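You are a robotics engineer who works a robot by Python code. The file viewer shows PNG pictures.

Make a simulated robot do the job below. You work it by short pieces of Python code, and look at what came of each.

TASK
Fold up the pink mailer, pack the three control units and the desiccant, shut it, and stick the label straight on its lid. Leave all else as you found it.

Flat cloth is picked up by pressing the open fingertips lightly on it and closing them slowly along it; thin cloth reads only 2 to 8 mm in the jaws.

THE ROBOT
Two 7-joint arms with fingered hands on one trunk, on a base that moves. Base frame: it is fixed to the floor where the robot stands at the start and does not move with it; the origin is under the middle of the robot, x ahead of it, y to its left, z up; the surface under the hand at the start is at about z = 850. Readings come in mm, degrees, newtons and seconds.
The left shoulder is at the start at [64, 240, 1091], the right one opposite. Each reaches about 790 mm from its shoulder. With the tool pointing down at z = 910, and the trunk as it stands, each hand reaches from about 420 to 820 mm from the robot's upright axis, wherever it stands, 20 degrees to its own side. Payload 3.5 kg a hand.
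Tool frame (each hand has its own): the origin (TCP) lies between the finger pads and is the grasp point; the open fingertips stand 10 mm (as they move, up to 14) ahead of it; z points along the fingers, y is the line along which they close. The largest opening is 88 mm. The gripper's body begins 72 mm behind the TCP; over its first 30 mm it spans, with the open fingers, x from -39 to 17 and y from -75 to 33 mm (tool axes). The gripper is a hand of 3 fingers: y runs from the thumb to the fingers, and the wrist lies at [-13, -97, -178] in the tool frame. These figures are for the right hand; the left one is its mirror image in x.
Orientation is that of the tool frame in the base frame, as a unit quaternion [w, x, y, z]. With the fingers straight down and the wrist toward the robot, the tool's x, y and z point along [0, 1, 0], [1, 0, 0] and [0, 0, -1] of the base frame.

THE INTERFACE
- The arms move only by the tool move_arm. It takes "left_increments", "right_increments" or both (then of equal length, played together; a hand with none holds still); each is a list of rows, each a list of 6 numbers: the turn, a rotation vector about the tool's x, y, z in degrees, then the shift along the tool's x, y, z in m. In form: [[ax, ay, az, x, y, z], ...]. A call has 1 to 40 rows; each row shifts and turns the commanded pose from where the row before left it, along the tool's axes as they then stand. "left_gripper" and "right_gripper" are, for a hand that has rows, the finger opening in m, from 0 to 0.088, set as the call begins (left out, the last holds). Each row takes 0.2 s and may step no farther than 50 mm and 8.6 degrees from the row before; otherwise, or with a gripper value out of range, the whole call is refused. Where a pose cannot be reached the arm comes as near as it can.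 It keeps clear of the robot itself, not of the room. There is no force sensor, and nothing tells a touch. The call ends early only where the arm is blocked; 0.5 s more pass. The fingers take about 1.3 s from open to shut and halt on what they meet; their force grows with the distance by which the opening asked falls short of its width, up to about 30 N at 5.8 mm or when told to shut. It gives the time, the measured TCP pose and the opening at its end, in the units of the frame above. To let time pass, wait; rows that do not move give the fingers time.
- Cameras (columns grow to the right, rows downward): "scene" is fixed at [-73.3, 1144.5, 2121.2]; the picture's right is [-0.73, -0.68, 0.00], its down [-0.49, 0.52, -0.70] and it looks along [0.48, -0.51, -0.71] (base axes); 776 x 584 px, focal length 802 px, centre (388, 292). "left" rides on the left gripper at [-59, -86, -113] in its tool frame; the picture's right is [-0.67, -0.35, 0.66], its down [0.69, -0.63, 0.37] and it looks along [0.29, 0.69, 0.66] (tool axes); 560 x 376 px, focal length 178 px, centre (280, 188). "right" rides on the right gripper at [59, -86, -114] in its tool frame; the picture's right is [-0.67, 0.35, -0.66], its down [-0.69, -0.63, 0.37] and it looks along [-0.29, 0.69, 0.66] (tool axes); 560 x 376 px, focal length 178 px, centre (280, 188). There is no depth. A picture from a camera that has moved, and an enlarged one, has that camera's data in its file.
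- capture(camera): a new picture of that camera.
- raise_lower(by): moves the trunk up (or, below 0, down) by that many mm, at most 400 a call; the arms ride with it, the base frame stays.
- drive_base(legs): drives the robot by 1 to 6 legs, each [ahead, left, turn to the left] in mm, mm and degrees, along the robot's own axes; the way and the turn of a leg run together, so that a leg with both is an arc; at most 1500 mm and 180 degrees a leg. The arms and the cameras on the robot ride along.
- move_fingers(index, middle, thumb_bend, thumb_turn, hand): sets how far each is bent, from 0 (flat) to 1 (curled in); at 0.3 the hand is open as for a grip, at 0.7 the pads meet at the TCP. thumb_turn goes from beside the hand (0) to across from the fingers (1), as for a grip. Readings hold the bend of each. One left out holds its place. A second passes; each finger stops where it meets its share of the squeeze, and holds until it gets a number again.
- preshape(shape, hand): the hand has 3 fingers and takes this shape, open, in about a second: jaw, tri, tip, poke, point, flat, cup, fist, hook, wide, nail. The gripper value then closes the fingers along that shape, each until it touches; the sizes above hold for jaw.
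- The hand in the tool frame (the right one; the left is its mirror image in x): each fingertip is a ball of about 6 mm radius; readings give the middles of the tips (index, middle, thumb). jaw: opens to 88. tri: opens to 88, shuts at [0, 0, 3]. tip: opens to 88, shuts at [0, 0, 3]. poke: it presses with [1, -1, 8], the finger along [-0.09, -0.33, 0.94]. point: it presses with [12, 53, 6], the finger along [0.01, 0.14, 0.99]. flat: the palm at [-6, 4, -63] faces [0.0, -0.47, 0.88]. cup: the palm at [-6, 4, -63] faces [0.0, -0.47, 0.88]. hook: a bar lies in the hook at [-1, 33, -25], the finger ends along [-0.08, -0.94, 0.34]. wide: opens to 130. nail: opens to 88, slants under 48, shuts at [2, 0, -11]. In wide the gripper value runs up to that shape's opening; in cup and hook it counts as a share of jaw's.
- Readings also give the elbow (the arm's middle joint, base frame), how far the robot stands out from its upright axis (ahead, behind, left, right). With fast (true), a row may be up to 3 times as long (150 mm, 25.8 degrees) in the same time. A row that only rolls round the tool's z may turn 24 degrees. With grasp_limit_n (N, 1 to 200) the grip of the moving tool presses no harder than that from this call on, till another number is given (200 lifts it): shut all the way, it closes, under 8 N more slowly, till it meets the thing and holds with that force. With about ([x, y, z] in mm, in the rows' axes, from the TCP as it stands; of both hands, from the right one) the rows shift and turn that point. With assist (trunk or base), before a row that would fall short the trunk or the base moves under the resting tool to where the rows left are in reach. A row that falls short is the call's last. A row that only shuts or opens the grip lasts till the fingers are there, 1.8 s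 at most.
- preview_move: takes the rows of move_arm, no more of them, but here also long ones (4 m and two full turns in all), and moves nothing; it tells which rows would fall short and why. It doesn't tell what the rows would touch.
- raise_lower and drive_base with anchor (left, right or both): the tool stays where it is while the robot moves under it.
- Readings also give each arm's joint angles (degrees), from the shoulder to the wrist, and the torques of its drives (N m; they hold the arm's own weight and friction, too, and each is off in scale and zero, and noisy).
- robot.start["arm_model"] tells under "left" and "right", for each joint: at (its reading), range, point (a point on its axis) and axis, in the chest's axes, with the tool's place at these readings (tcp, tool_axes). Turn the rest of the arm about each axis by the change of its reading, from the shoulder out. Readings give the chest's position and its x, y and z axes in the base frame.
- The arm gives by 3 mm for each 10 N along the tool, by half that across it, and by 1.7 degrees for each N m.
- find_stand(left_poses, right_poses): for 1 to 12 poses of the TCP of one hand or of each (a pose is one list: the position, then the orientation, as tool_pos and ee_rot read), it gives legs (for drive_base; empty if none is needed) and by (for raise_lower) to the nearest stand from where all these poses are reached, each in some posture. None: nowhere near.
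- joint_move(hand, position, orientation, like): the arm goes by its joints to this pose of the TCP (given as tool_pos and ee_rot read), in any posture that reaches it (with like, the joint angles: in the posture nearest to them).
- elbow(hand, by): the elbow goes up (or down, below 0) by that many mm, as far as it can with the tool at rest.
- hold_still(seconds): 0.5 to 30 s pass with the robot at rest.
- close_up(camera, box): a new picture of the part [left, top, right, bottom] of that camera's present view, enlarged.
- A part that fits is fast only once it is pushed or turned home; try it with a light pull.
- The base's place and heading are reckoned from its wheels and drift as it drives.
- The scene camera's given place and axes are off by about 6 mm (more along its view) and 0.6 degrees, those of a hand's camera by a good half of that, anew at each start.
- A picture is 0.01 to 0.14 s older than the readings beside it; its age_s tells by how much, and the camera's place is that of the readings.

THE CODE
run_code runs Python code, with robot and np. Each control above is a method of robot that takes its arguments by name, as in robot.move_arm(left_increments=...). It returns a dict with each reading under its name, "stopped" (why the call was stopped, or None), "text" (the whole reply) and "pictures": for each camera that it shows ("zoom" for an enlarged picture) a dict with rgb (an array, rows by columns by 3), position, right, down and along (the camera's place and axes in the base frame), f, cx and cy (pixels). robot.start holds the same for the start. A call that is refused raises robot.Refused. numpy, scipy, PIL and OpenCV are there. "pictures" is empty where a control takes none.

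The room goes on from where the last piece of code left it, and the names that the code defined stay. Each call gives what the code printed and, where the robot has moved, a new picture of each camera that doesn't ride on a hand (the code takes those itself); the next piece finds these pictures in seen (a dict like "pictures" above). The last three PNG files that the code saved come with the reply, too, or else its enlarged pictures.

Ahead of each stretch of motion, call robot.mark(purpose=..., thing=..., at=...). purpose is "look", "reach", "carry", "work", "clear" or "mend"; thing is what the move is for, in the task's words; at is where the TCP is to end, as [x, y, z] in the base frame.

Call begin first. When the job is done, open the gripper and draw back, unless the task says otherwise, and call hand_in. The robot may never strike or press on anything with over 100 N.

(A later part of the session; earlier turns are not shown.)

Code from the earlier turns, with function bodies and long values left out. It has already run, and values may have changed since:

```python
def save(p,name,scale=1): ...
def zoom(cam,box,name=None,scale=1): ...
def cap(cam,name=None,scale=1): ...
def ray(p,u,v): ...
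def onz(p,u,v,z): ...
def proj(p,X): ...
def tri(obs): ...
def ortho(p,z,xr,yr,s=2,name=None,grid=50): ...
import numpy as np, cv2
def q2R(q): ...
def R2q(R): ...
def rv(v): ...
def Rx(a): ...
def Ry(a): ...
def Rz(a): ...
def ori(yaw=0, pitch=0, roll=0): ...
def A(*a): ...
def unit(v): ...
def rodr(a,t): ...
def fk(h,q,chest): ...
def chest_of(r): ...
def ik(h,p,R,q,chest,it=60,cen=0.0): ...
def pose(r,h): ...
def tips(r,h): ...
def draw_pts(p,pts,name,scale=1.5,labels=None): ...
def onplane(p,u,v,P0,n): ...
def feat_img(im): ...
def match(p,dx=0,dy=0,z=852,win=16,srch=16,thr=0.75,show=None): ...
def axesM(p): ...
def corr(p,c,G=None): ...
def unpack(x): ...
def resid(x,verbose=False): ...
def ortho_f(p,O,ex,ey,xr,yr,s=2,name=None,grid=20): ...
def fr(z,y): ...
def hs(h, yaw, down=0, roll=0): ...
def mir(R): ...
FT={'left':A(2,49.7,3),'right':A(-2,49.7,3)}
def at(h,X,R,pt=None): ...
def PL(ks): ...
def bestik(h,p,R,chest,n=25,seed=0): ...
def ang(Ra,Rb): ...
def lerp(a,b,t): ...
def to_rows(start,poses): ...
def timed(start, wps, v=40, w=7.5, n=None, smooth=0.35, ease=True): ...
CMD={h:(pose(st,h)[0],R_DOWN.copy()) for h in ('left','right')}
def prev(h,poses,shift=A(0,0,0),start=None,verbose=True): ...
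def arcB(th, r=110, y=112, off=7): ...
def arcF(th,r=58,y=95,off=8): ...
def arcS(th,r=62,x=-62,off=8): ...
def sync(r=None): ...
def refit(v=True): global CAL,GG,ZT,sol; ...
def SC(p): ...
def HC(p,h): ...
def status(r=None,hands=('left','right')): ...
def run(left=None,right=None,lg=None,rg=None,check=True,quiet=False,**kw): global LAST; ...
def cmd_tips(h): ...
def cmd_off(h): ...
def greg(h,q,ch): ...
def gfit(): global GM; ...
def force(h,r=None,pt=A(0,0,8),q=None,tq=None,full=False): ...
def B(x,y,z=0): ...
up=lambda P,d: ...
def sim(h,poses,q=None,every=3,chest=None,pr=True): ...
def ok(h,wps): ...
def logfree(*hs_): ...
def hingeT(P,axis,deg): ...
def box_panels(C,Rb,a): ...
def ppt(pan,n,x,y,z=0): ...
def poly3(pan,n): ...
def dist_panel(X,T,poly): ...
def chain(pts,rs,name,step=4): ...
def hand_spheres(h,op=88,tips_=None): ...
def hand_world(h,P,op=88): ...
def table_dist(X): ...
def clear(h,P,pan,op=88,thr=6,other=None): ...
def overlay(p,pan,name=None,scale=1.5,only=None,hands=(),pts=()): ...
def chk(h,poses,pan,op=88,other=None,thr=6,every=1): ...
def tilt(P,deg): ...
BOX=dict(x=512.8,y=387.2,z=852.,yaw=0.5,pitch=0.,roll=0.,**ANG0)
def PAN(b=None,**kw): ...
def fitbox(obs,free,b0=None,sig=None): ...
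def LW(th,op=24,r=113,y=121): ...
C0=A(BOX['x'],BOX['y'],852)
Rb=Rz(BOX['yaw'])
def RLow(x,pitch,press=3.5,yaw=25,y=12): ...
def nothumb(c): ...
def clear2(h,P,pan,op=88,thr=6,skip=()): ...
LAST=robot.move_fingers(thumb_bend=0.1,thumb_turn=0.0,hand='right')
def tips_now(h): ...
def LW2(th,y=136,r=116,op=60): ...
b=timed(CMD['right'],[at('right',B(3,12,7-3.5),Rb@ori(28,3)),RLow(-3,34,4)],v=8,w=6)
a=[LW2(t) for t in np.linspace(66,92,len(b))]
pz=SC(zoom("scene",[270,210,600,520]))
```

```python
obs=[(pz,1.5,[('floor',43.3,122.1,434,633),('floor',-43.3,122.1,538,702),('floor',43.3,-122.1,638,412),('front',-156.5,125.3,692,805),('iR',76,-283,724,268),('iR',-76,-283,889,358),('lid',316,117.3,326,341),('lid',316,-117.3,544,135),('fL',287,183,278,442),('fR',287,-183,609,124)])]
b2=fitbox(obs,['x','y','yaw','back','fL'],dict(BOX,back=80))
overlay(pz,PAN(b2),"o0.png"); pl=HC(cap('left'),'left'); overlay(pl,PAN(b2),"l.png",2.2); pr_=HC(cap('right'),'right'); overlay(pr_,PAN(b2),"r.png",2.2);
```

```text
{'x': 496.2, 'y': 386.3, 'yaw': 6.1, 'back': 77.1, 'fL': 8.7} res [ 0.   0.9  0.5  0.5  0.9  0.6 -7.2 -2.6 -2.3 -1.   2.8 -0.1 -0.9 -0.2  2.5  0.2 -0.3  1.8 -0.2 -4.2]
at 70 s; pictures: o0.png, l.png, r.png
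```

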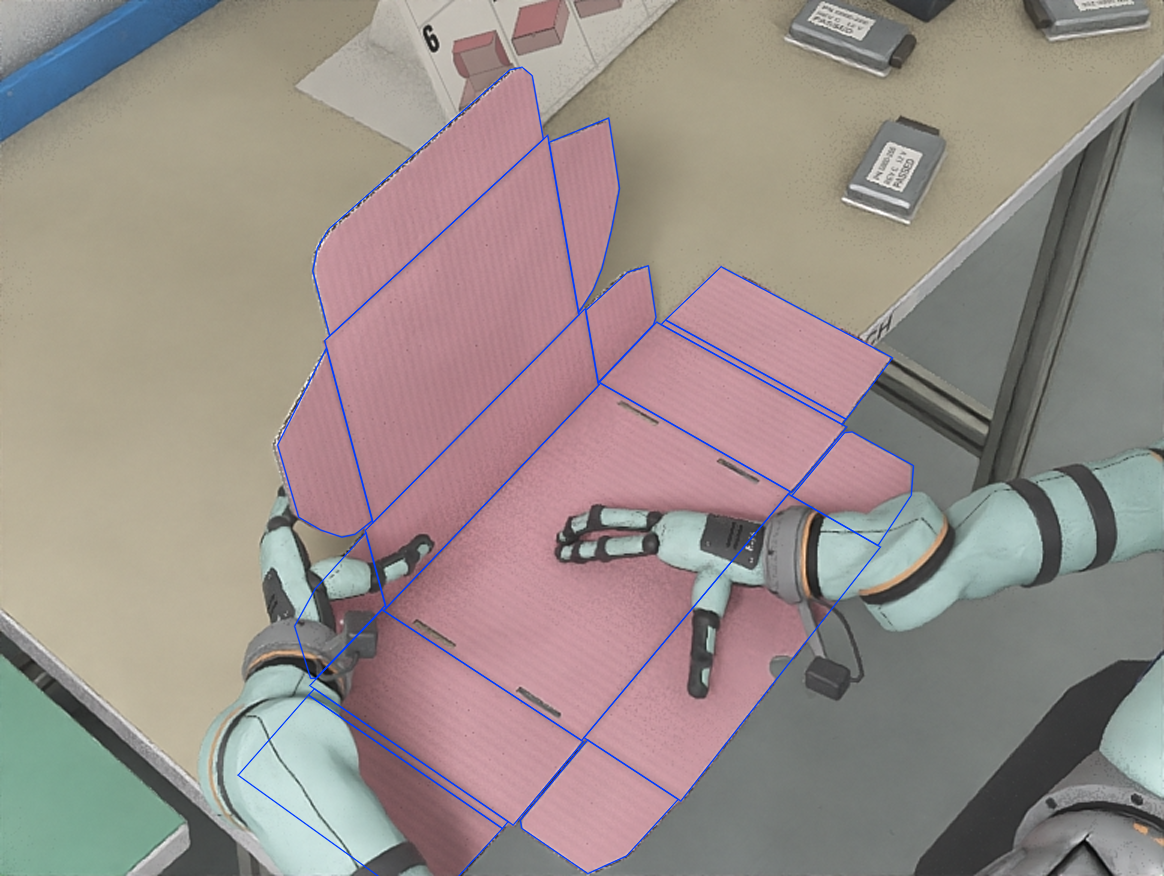

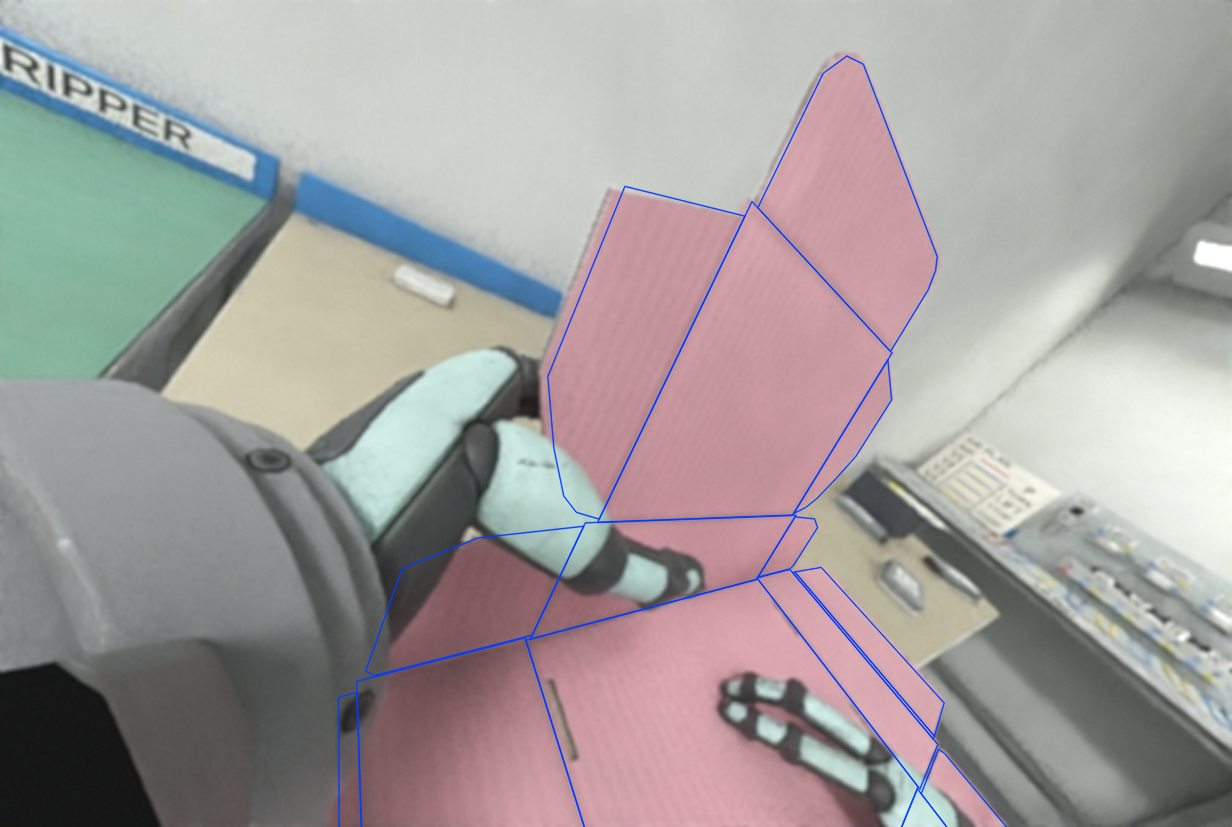

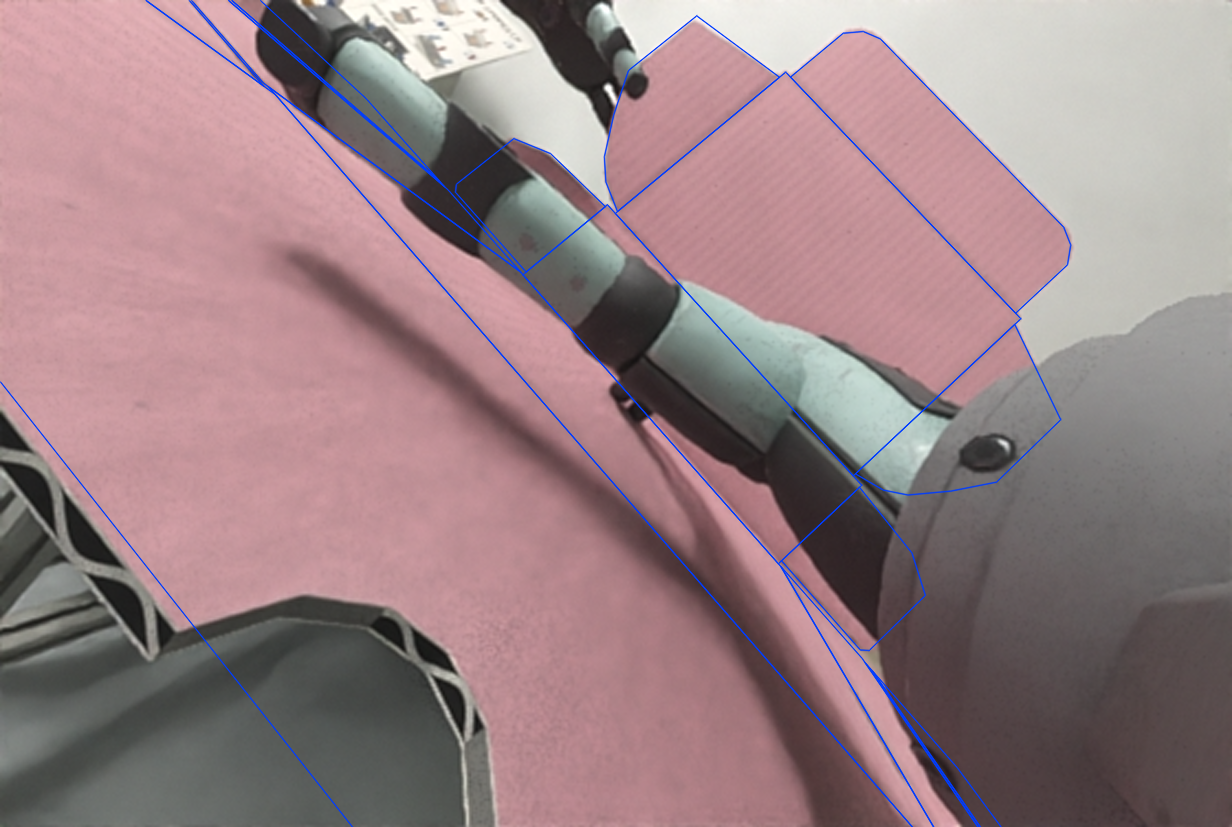

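```python
def setbox(b=None,**kw):
    global C0,Rb
    if b: BOX.update(b)
    BOX.update(kw); C0=A(BOX['x'],BOX['y'],BOX['z']); Rb=Rz(BOX['yaw'])
setbox(b2,fL=3)
Rp=up(CMD['right'],-4.0)
ths=[None,None,None,84,91,98,105,112,118,122]
a=[CMD['left']]*2+[lerp(CMD['left'],LW2(84),0.5)]+[LW2(t) for t in ths[3:]]
run(a,[up(CMD['right'],-2),Rp])
print(tips(LAST,'right'),LAST['right_fingertips'],force('right',pt=FT['right']),LAST['left_fingertips'],force('left',pt=A(0,36,3)))
pz=SC(zoom("scene",[290,230,620,540])); overlay(pz,PAN(back=122),"o0.png");pl=HC(cap('left'),'left'); overlay(pl,PAN(back=122),"l.png",2.2);
```

```text
t 72.4 rows 10
left pos [476.6 525.7 952.6] err [ 1.9 -0.5 -1.3] rot [-0.4 -0.3  0.3] open 59.3 q [  9.  22.  -4. 105.  99. -50.  29.] elb [ 91. 741. 919.]
right pos [465.9 384.  828.3] err [-1.7  1.4  2.6] rot [ 0.2 -0.7 -0.1] open 128.5 q [ 23.  26. -54. 104. -16. -48.  76.] elb [159.  52. 936.]
[[502.9 406.8 854.7]
 [510.8 394.7 856.2]
 [362.1 433.9 869. ]] [[4.6, 50.6, 2.9], [-9.7, 53.0, 2.8], [89.6, -36.1, -74.7]] [-0.   0.   6.4] [[-3.8, 36.6, 2.8], [8.9, 37.3, 2.9], [0.4, -36.7, 2.1]] [0.4 1.2 1.7]
at 72 s; pictures: scene, o0.png, l.png
```

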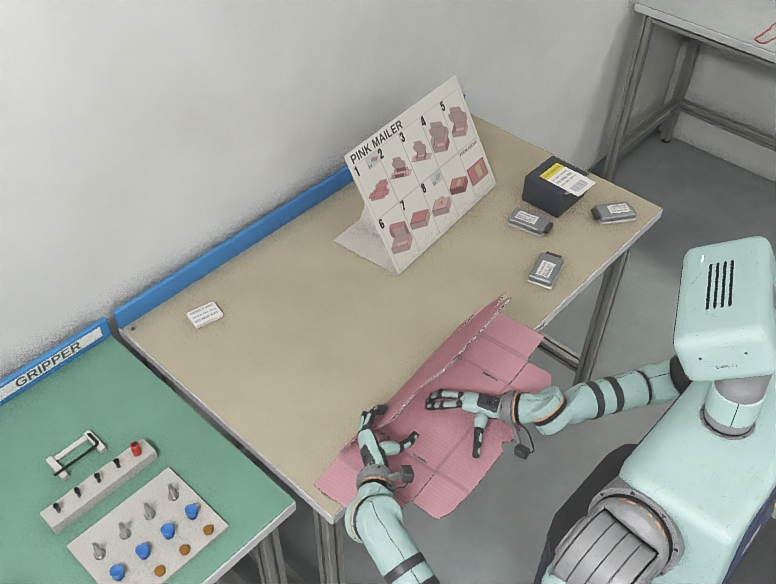

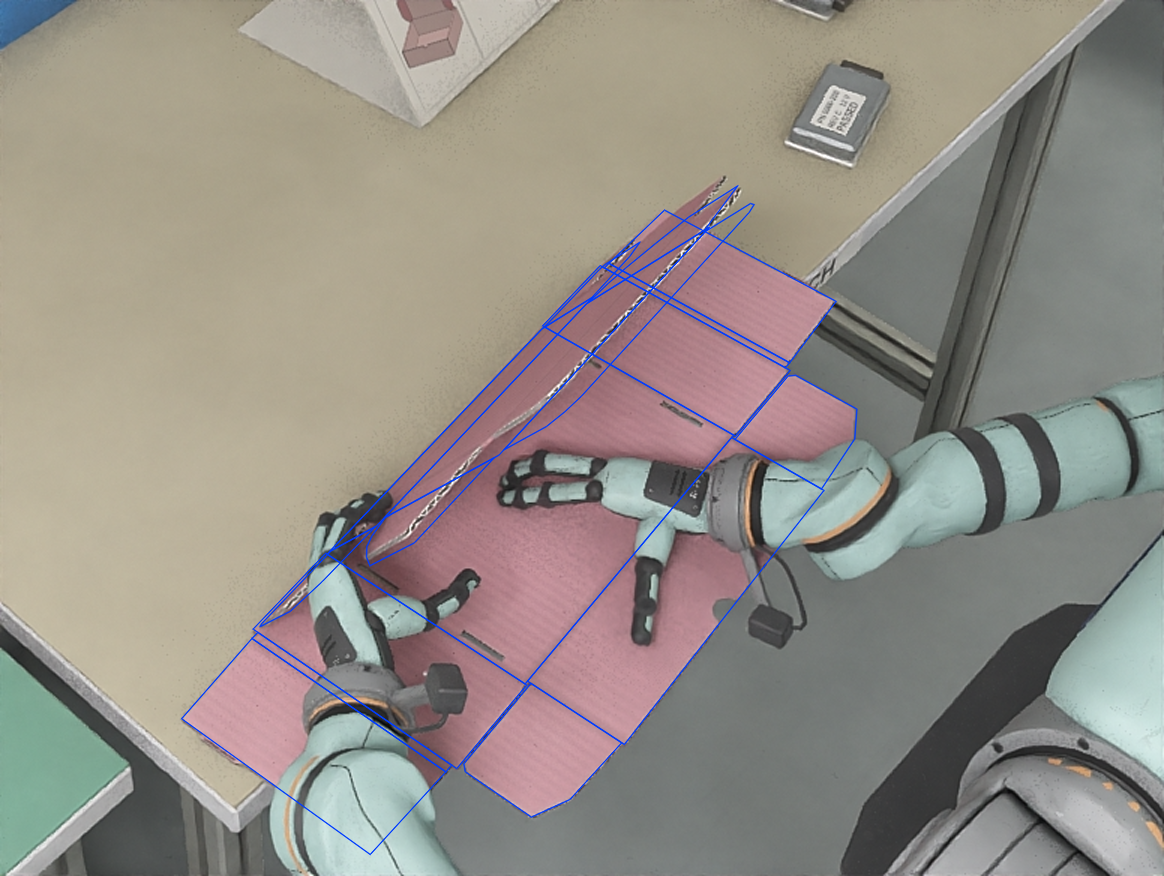

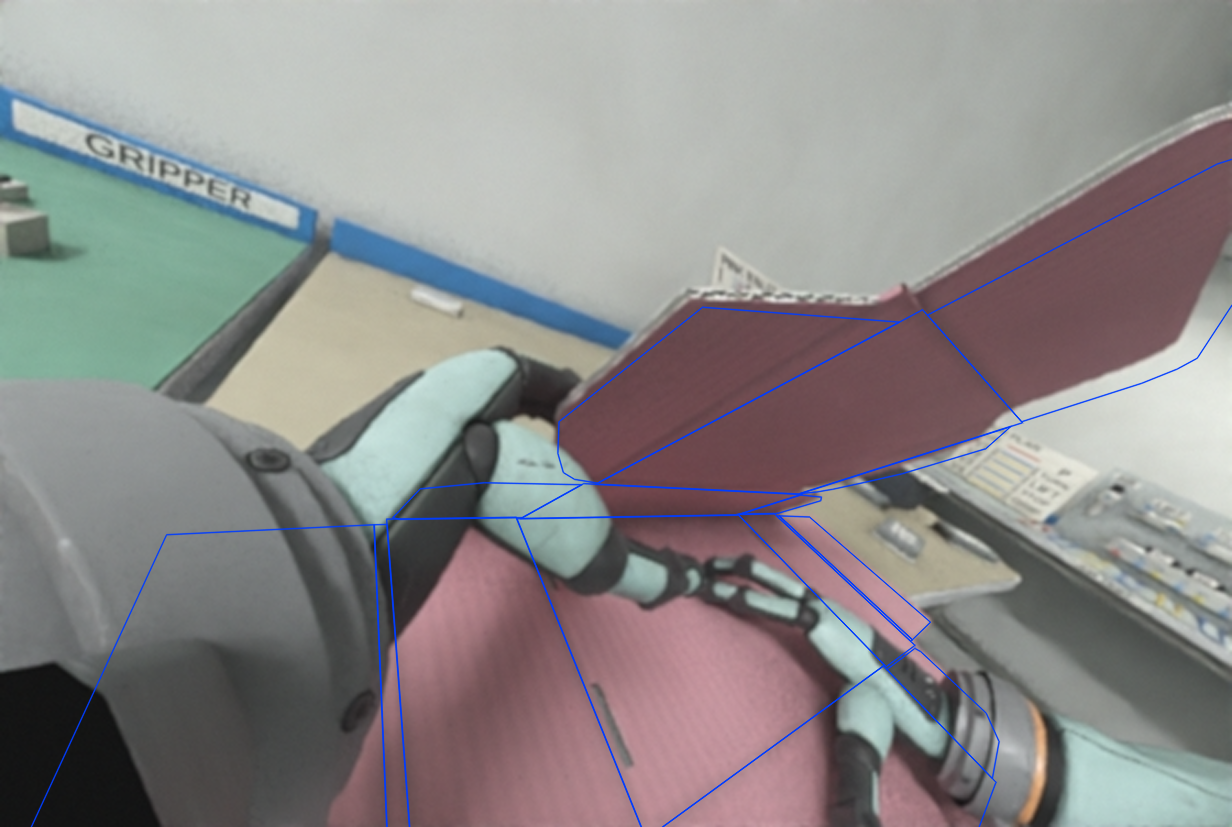

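```python
for th in (144,147,150): print(th,clear2('right',pose(LAST,'right'),{k:v for k,v in PAN(back=th).items() if k!='floor'},88,10,skip=('thb',)))
run([LW2(t) for t in (127,133,139,144,148,151,151,151)])
print(force('right',pt=FT['right']),LAST['left_fingertips'],force('left',pt=A(0,36,3)))
pz=SC(zoom("scene",[290,230,620,540])); overlay(pz,PAN(back=149),"o0.png");pl=HC(cap('left'),'left'); overlay(pl,PAN(back=149),"l.png",2.2);
```

```text
144 ['front:flange0 4', 'TABLE:idx2 -2']
147 ['front:flange0 4', 'lid:mid0 10', 'TABLE:idx2 -2']
150 ['front:flange0 4', 'lid:mid0 5', 'TABLE:idx2 -2']
t 74.5 rows 8
left pos [433.5 522.6 916.5] err [ 1.1 -0.   0.4] rot [-0.6 -1.   0.2] open 60.9 q [  1.  21.  -5. 109.  96. -50.  20.] elb [ 45. 737. 914.]
right pos [465.7 384.1 828.3] err [-1.9  1.5  2.6] rot [ 0.1 -0.6 -0.1] open 128.6 q [ 23.  26. -54. 104. -17. -48.  76.] elb [159.  50. 935.]
[-3.7 -2.3  8.4] [[-3.8, 36.6, 2.8], [8.2, 39.9, 3.0], [0.4, -36.7, 2.1]] [4.1 1.5 9.3]
at 75 s; pictures: scene, o0.png, l.png
```

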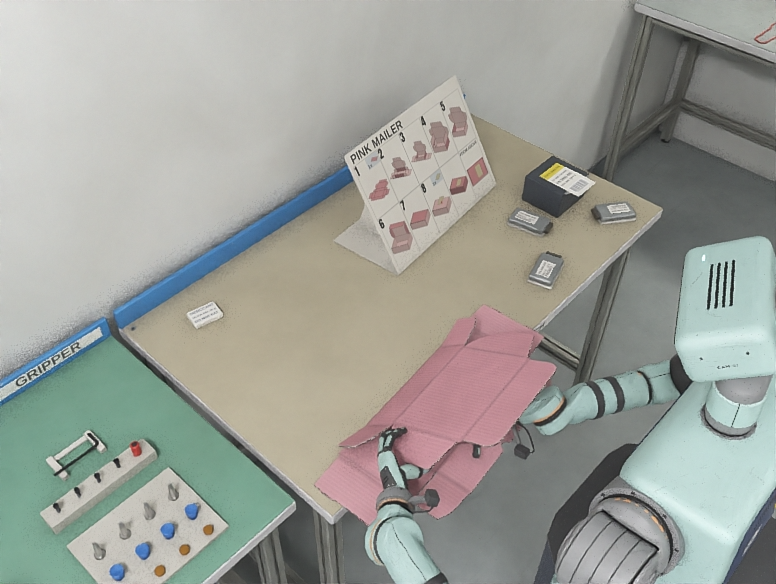

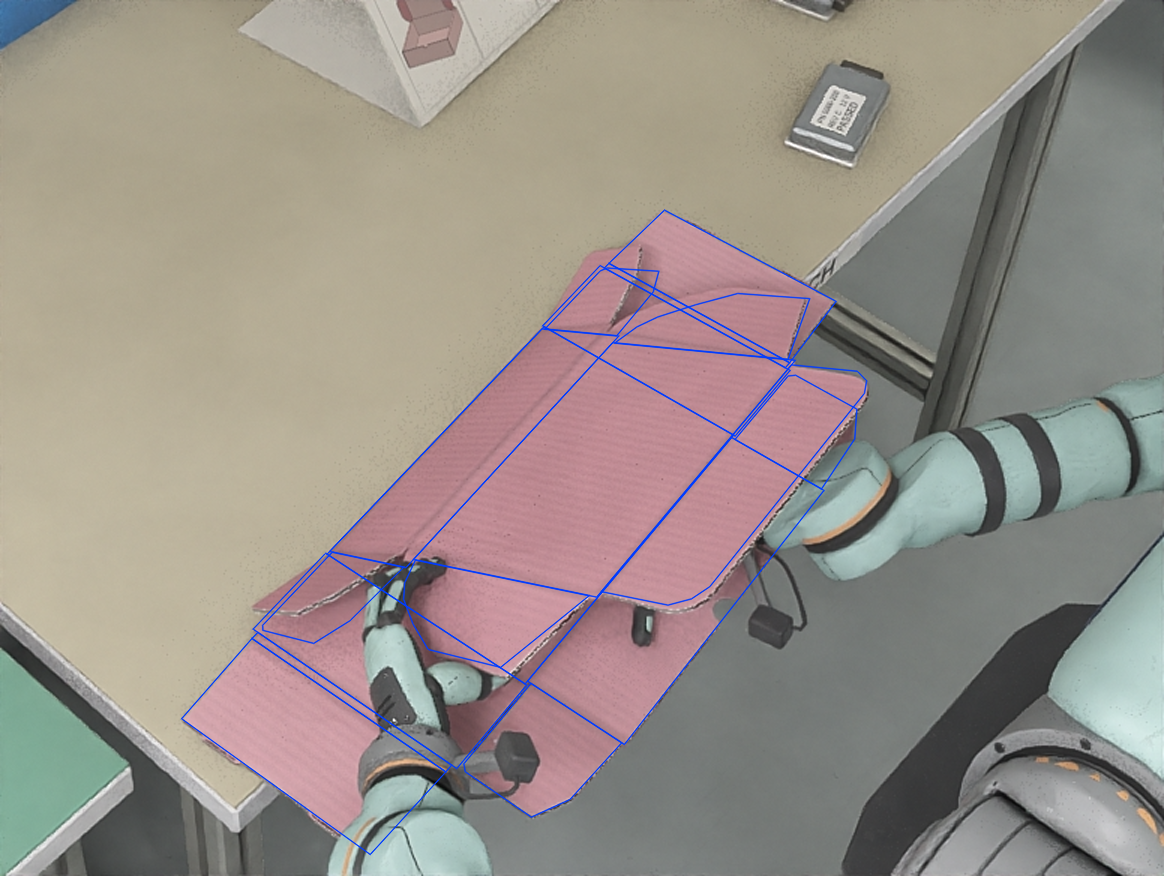

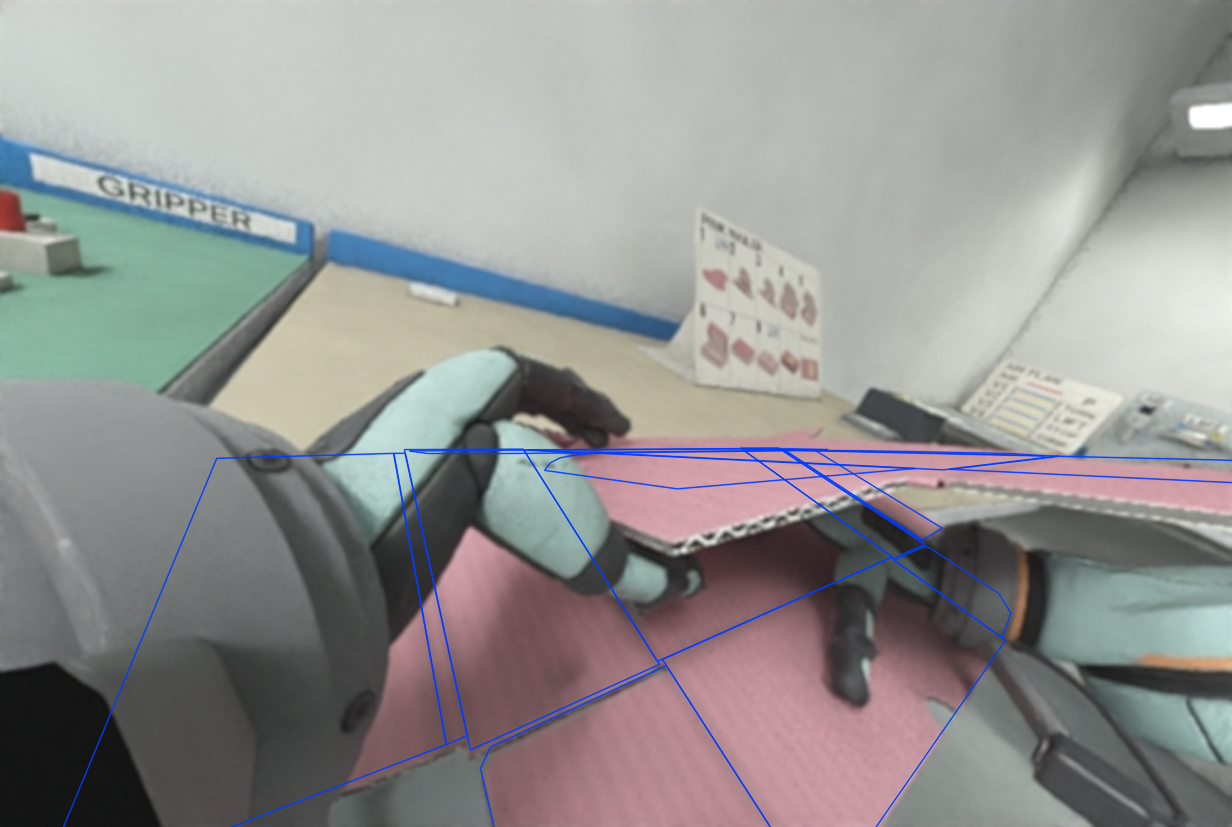

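```python
obs=[(pz,1.5,[('lid',316,117.3,596,596),('lid',316,-117.3,793,363),('fL',287,183,507,679),('fR',287,-183,806,300),('back',156.5,125.3,404,555),('back',156.5,-125.3,613,325),('eBL',139,202.5,290,613),('eBR',139,-202.5,640,247)])]
b3=fitbox(obs,['back','lid','fL','fR','eBL','eBR'],dict(BOX,back=135,lid=20),sig=dict(eBL=3,eBR=3,fR=3))
robot.mark(purpose="clear",thing="pink mailer",at=LW2(84)[0].tolist())
run([LW2(t) for t in (147,141,134,127,120,113,106,99,93,88,84,84)])
print(force('right',pt=FT['right']),LAST['left_fingertips'],force('left',pt=A(0,36,3)))
pz=SC(zoom("scene",[270,210,600,520])); overlay(pz,PAN(back=84),"o0.png");pl=HC(cap('left'),'left'); overlay(pl,PAN(back=84),"l.png",2.2);
```

```text
{'back': 140.9, 'lid': 12.2, 'fL': 14.2, 'fR': 1.5, 'eBL': -12.0, 'eBR': -11.7} res [-0.1  1.3  0.9 -1.1  0.1 -0.1  1.8 -0.5 -3.4  0.1 -0.1 -0.7  4.5 -0.1  2.5 -0.5]
t 77.3 rows 12
left pos [549.6 531.4 967.6] err [ 0.2 -0.4 -1.3] rot [-0.1 -0.4  0. ] open 60.4 q [ 21.  23.  -4.  92.  96. -50.  40.] elb [152. 738. 937.]
right pos [465.8 384.1 828.4] err [-1.8  1.5  2.7] rot [ 0.1 -0.6 -0.1] open 128.9 q [ 23.  26. -54. 104. -16. -48.  76.] elb [158.  49. 935.]
[-3.7 -1.9  8. ] [[-3.8, 36.6, 2.8], [9.3, 36.0, 3.5], [0.0, -37.8, 3.2]] [-1.   1.4  0.5]
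at 77 s; pictures: scene, o0.png, l.png
```

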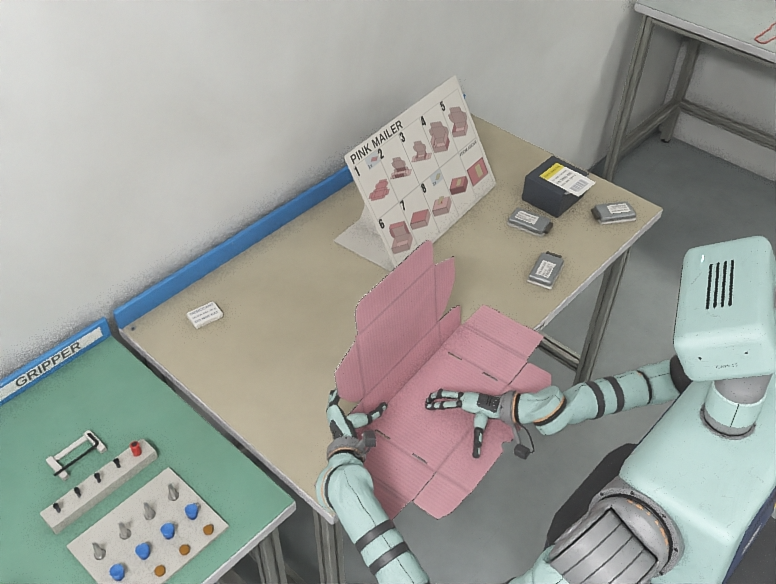

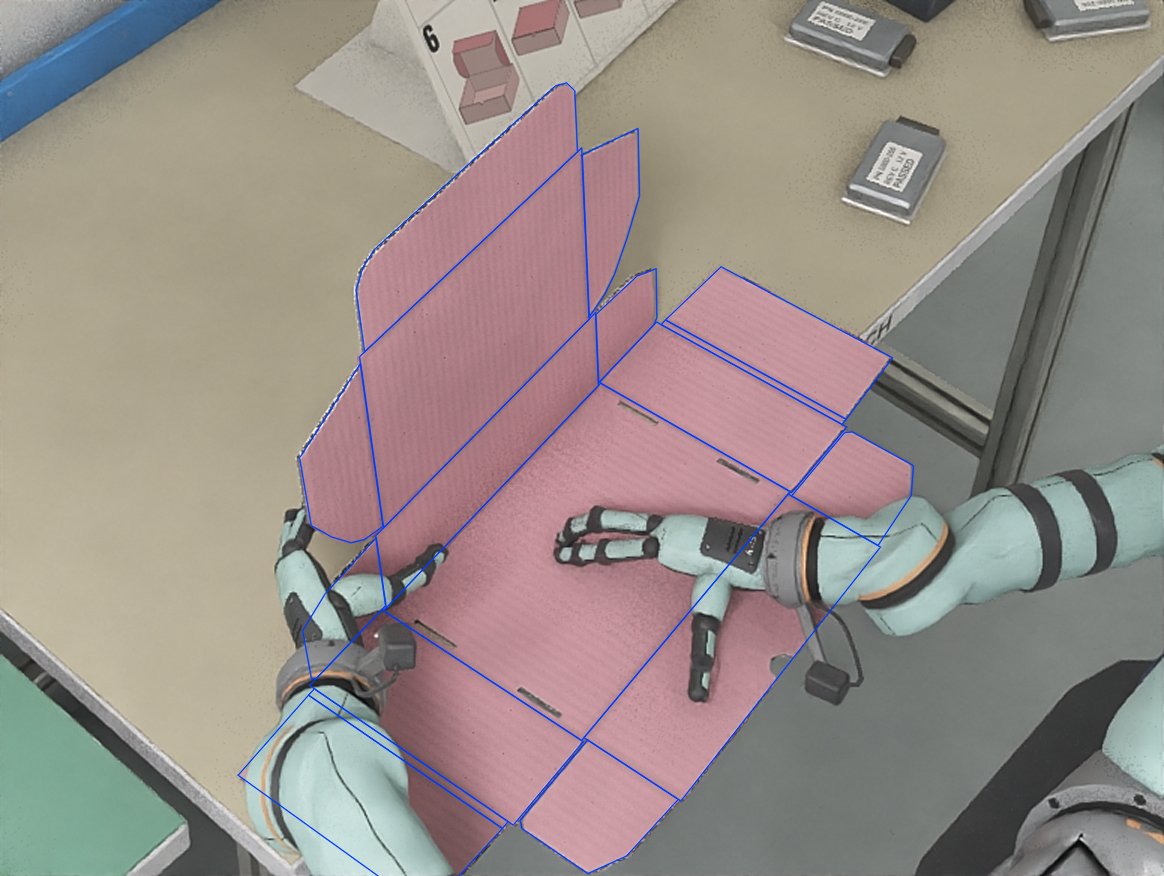

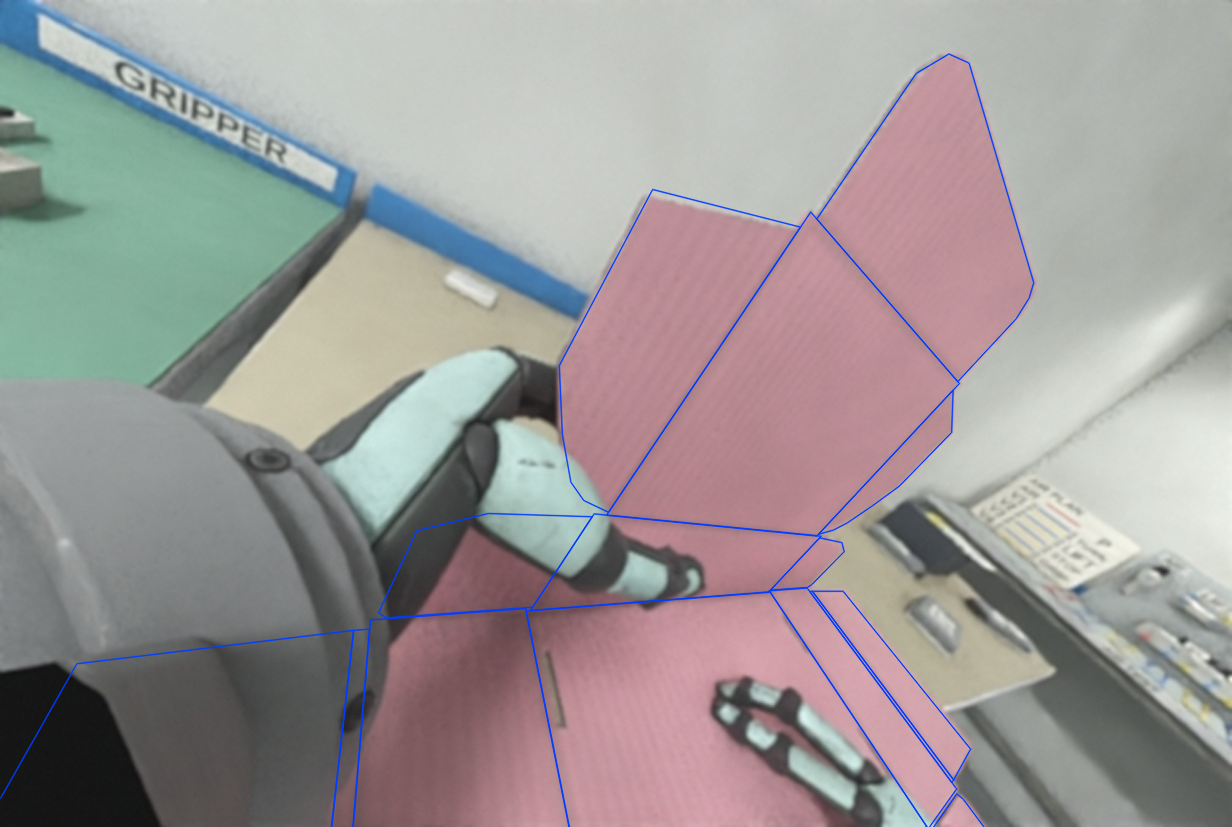

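```python
def LW3(th):
    P=LW2(max(th,60)) 
    if th>=60: return P
    R=rv(Rb[:,1]*(60-th)); O=B(81.7,0,0); return O+R@(P[0]-O),R@P[1]
run([LW3(t) for t in (80,74,68,62,57,54,54,54)])
print(force('right',pt=FT['right']),LAST['left_fingertips'],force('left',pt=A(0,36,3)))
pz=SC(zoom("scene",[270,210,600,520])); overlay(pz,PAN(back=60),"o0.png");pl=HC(cap('left'),'left'); overlay(pl,PAN(back=60),"l.png",2.2);
```

```text
t 78.9 rows 8
left pos [605.5 536.  948.8] err [-0.8  0.1 -0.9] rot [-0.2  0.1  0.1] open 60.4 q [ 31.  24.  -7.  78.  93. -51.  55.] elb [204. 735. 960.]
right pos [465.8 383.6 828.3] err [-1.8  1.   2.6] rot [ 0.1 -0.6 -0.1] open 128.8 q [ 23.  26. -54. 104. -16. -48.  76.] elb [158.  48. 938.]
[-3.3 -0.4  7.5] [[-3.8, 36.6, 2.8], [9.3, 36.0, 3.5], [0.0, -37.8, 3.2]] [-0.2 -0.4  0.3]
at 79 s; pictures: scene, o0.png, l.png
```

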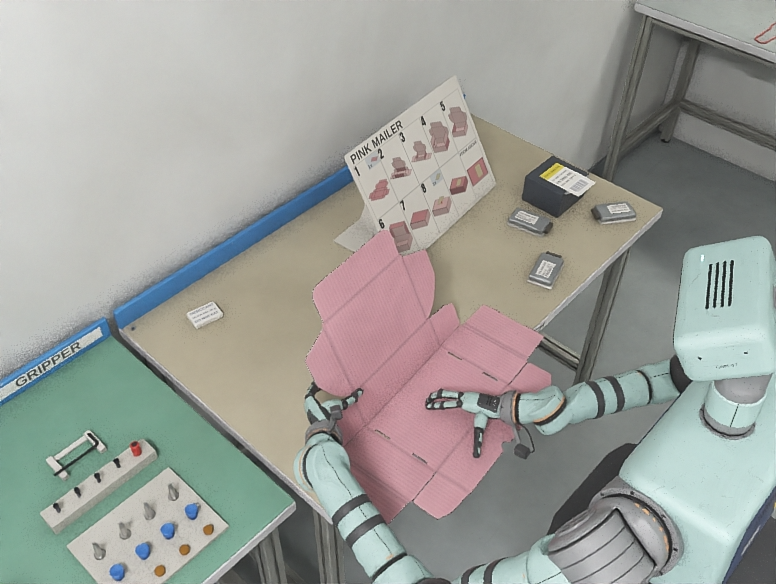

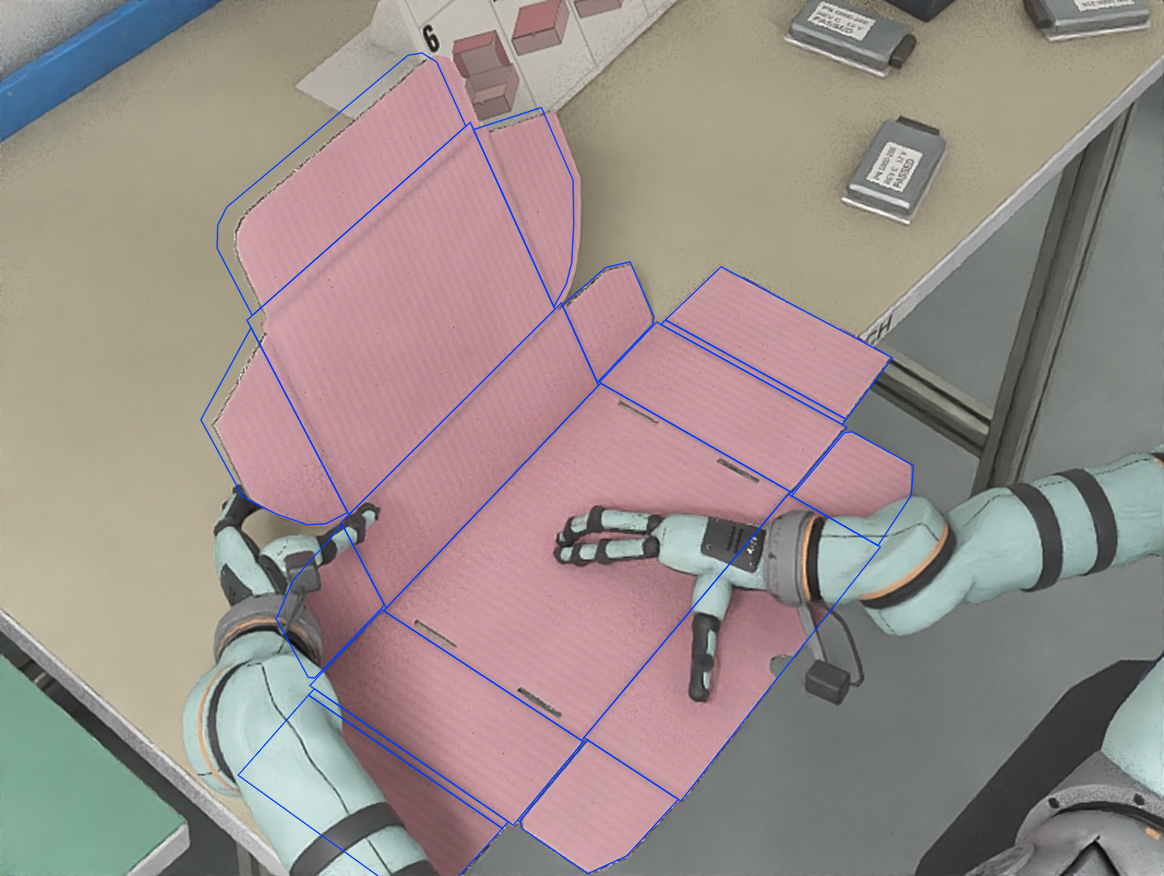

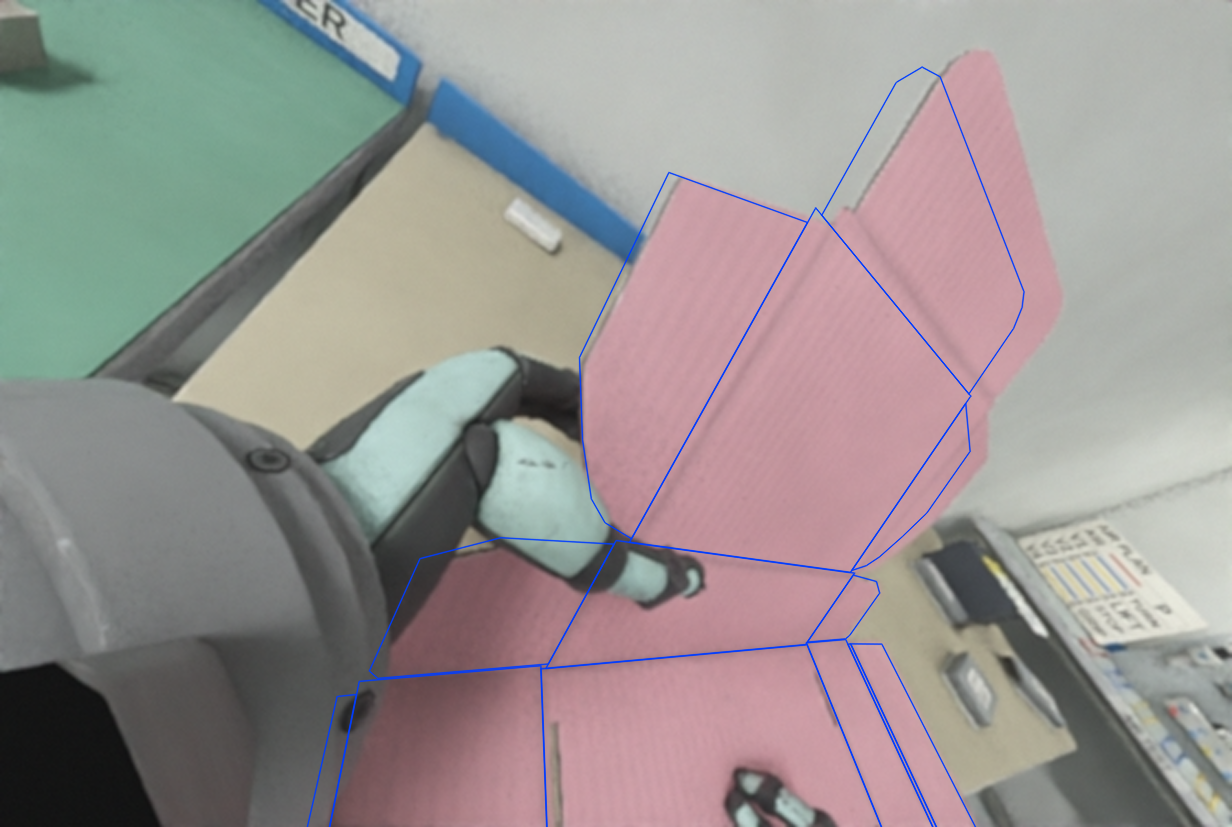

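```python
pz=SC(zoom("scene",[270,210,600,520])); pl=HC(cap('left'),'left')
obs=[(pz,1.5,[('lid',316,117.3,261,320),('lid',316,-117.3,484,122),('fL',287,183,214,426),('fR',287,-183,555,111),('eBR',139,-202.5,631,263)]),(pl,2.2,[('lid',316,117.3,849,209),('fL',287,183,681,178),('lid',316,-117.3,992,398)])]
b3=fitbox(obs,['back','lid','fL'],dict(BOX,back=63))
overlay(pz,PAN(b3),"o0.png"); overlay(pl,PAN(b3),"l.png",2.2)
print(clear2('left',pose(LAST,'left'),PAN(b3),60,20))
zoom("scene",[285,360,385,445],"c2.png",1.3);
```

```text
{'back': 60.8, 'lid': 3.7, 'fL': 2.8} res [-0.2  1.3  0.   0.6 -1.2 -2.4 -1.6 -2.3 -0.1 -0.8 -1.2 -0.6  2.8 -2.6  0.7  5.3]
['fL:idx0 11', 'fL:palm0 18']
at 79 s; pictures: o0.png, l.png, c2.png
```

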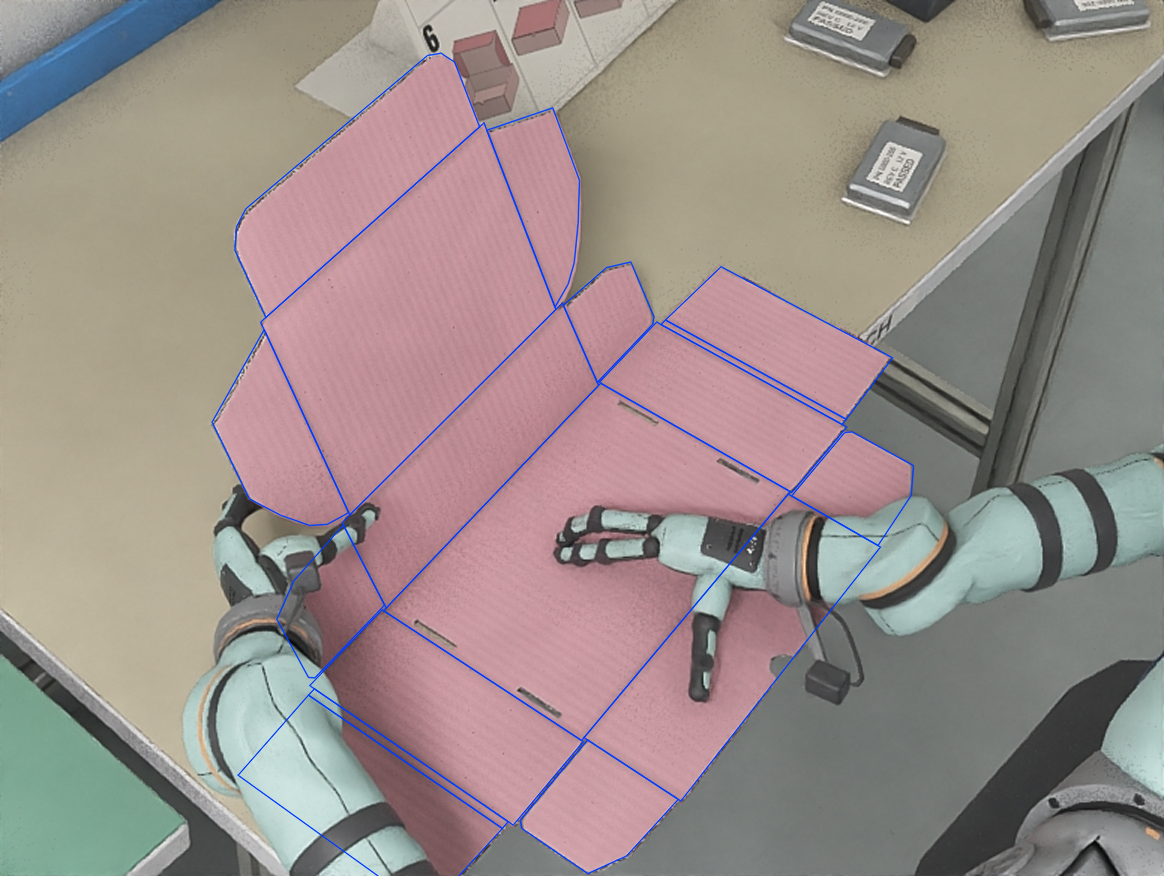

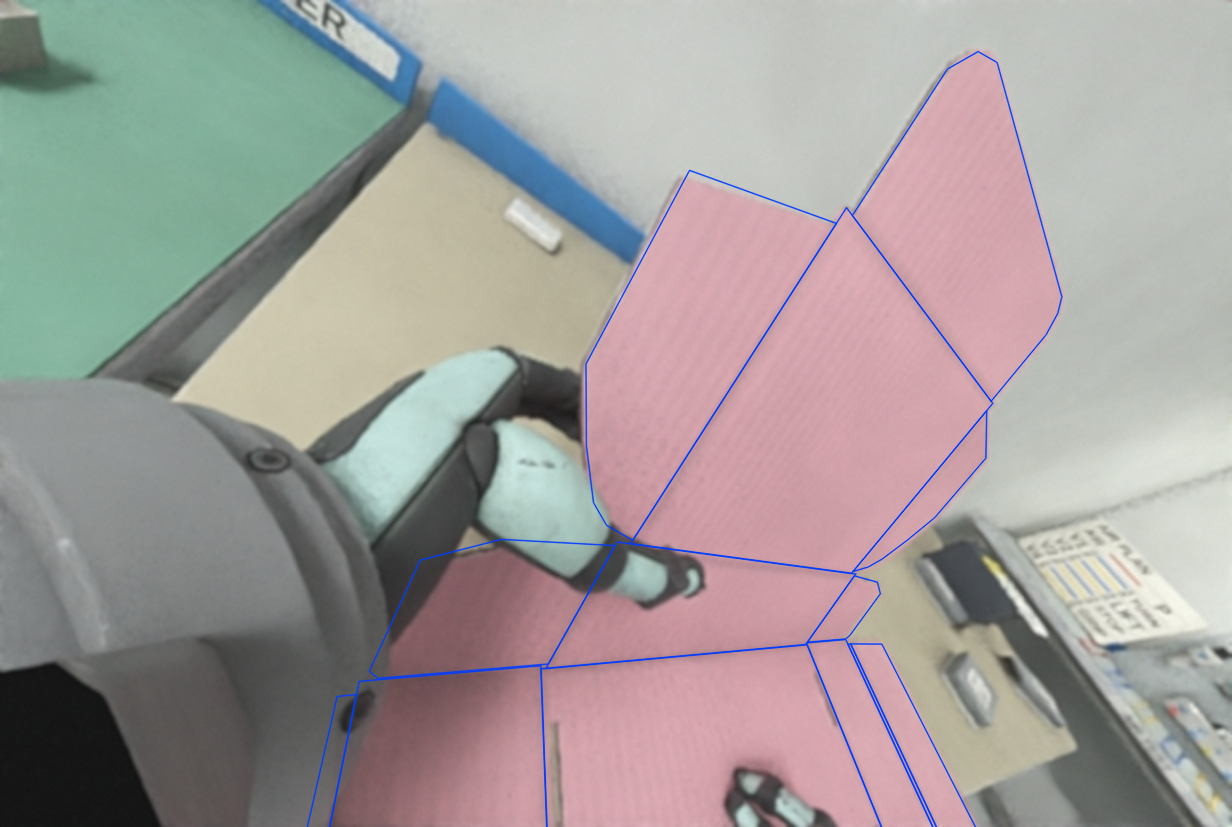

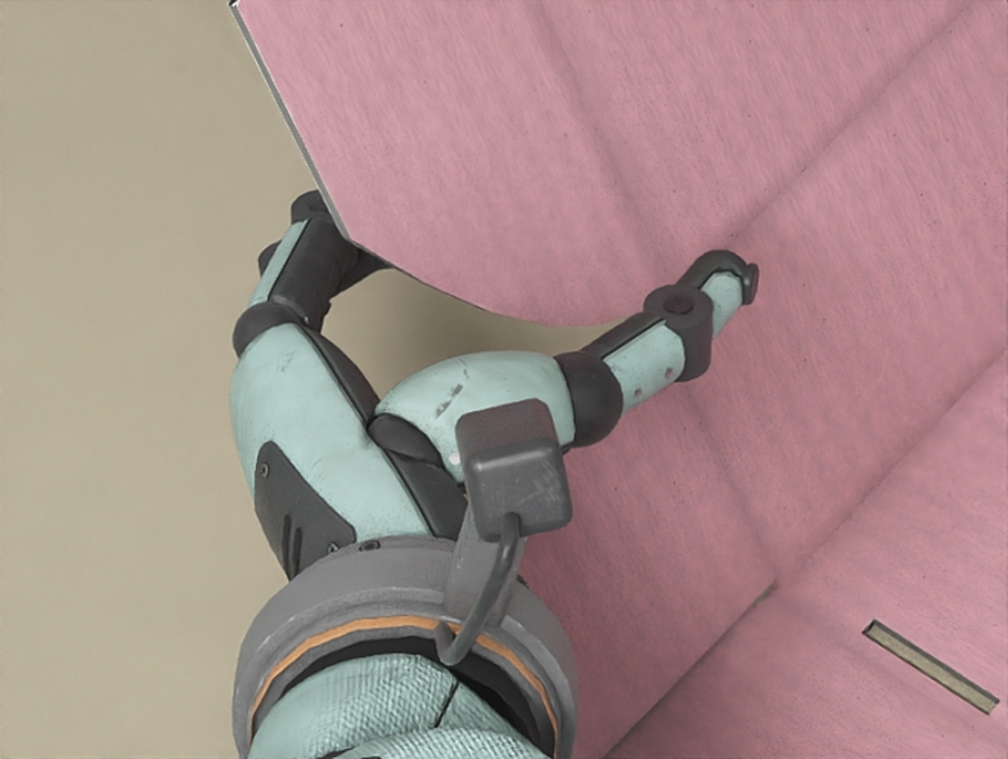

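```python
setbox(b3)
def THB(op): return A(0,-op/2-6.5,2.5)
def FIN(h,op): return A(2 if h=='left' else -2,op/2+6,3.3)
def earpose(h,which,e,op,s=40,rho=52,dip=20,roll=None,yaw=-90,off=8,b=None):
    b=b or BOX; sg=1 if h=='left' else -1; n='e'+which+('L' if sg>0 else 'R'); sx=1 if which=='B' else -1
    pn=PAN(b,**{n:e}); X=ppt(pn,n,sx*(81.7+s),sg*(125.3+rho),-off)
    R=Rz(b['yaw'])@hs(h,yaw,dip,roll)
    return at(h,X,R,THB(op) if which=='B' else FIN(h,op))
def earpinch(h,which,s=40,rho=42,dip=18,yaw=-90,b=None,roll=None):
    b=b or BOX; sg=1 if h=='left' else -1; sx=1 if which=='B' else -1; w='back' if sx>0 else 'front'
    X=ppt(PAN(b),w,sx*(81.7+s),sg*(125.3-rho),1.0)
    if roll is None: roll=-sx*(90-b[w])*0.85
    return at(h,X,Rz(b['yaw'])@hs(h,yaw,dip,roll),A(0,0,3))
es=[0,15,30,45,60,75,90,105,120,132]
def EB(e): return earpose('left','B',e,60,s=np.interp(e,[0,60],[46,38]),rho=np.interp(e,[0,90,132],[56,50,44]),dip=np.interp(e,[0,90],[24,18]),roll=np.interp(e,[0,90],[-4,-20]),yaw=np.interp(e,[0,90],[-92,-90]))
Rh=hand_world('right',pose(LAST,'right'))
for e in es: print(e,((EB(e)[0]-C0)@Rb).round(),clear2('left',EB(e),PAN(eBL=e),60,7),clear('left',EB(e),{},60,-99,Rh))
pin=earpinch('left','B'); print(((pin[0]-C0)@Rb).round(),clear2('left',pin,PAN(eBL=176),6,7),clear2('left',pin,PAN(eBL=140),60,7))
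st0=EB(0); 
app=[(CMD['left'][0]+Rb@A(2,55,2),CMD['left'][1]),(st0[0]+Rb@A(-2,52,42),lerp(CMD['left'],st0,0.5)[1]),(st0[0]+Rb@A(12,38,6),st0[1]),(st0[0]+Rb@A(8,0,0),st0[1])]
a=timed(CMD['left'],app,v=30); 
for i,P in enumerate(a): print(i,clear2('left',P,PAN(),60,9))
sim('left',a+[EB(e) for e in es]+[pin]); print(ok('left',a+[EB(e) for e in es]+[pin]))
```

```text
0 [148. 183.  35.] ['eBL:thb1 -6'] []
15 [134. 183.  39.] ['eBL:thb1 -1'] []
30 [121. 180.  42.] ['eBL:thb2 1'] []
45 [109. 173.  44.] ['eBL:thb2 1'] []
60 [100. 163.  45.] ['eBL:thb2 1'] []
75 [ 94. 152.  47.] ['eBL:thb2 1'] []
90 [ 91. 140.  46.] ['eBL:thb2 1'] []
105 [ 92. 127.  46.] ['eBL:thb2 1'] []
120 [ 97. 116.  43.] ['eBL:thb2 1'] []
132 [101. 108.  41.] ['eBL:thb2 1'] []
[100.  86.  36.] ['back:idx2 -0', 'back:mid2 1', 'back:thb2 5', 'eBL:idx2 4', 'eBL:mid2 5', 'eBL:thb2 0'] ['eBL:thb2 -5']
0 []
1 []
2 []
3 []
4 []
5 []
6 ['eBL:thb2 4']
7 ['eBL:thb1 1']
0 [ 31.  25.  -6.  77.  96. -53.  53.] elb [203. 738. 966.] 
3 [ 34.  28.   1.  66. 105. -63.  38.] elb [213. 753. 981.] 
6 [ 39.  23.   2.  53. 101. -62.  21.] elb [238. 722. 987.] 
9 [ 33.  22.   0.  65.  96. -60.  31.] elb [213. 726. 967.] 
12 [ 27.  24.  -4.  79.  87. -58.  52.] elb [180. 735. 951.] 
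15 [ 27.  22.  -8.  83.  80. -57.  65.] elb [181. 724. 946.] 
18 [ 31.  18. -12.  79.  73. -56.  74.] elb [199. 702. 950.] 
every row is in reach
at 79 s; pictures: scene
```

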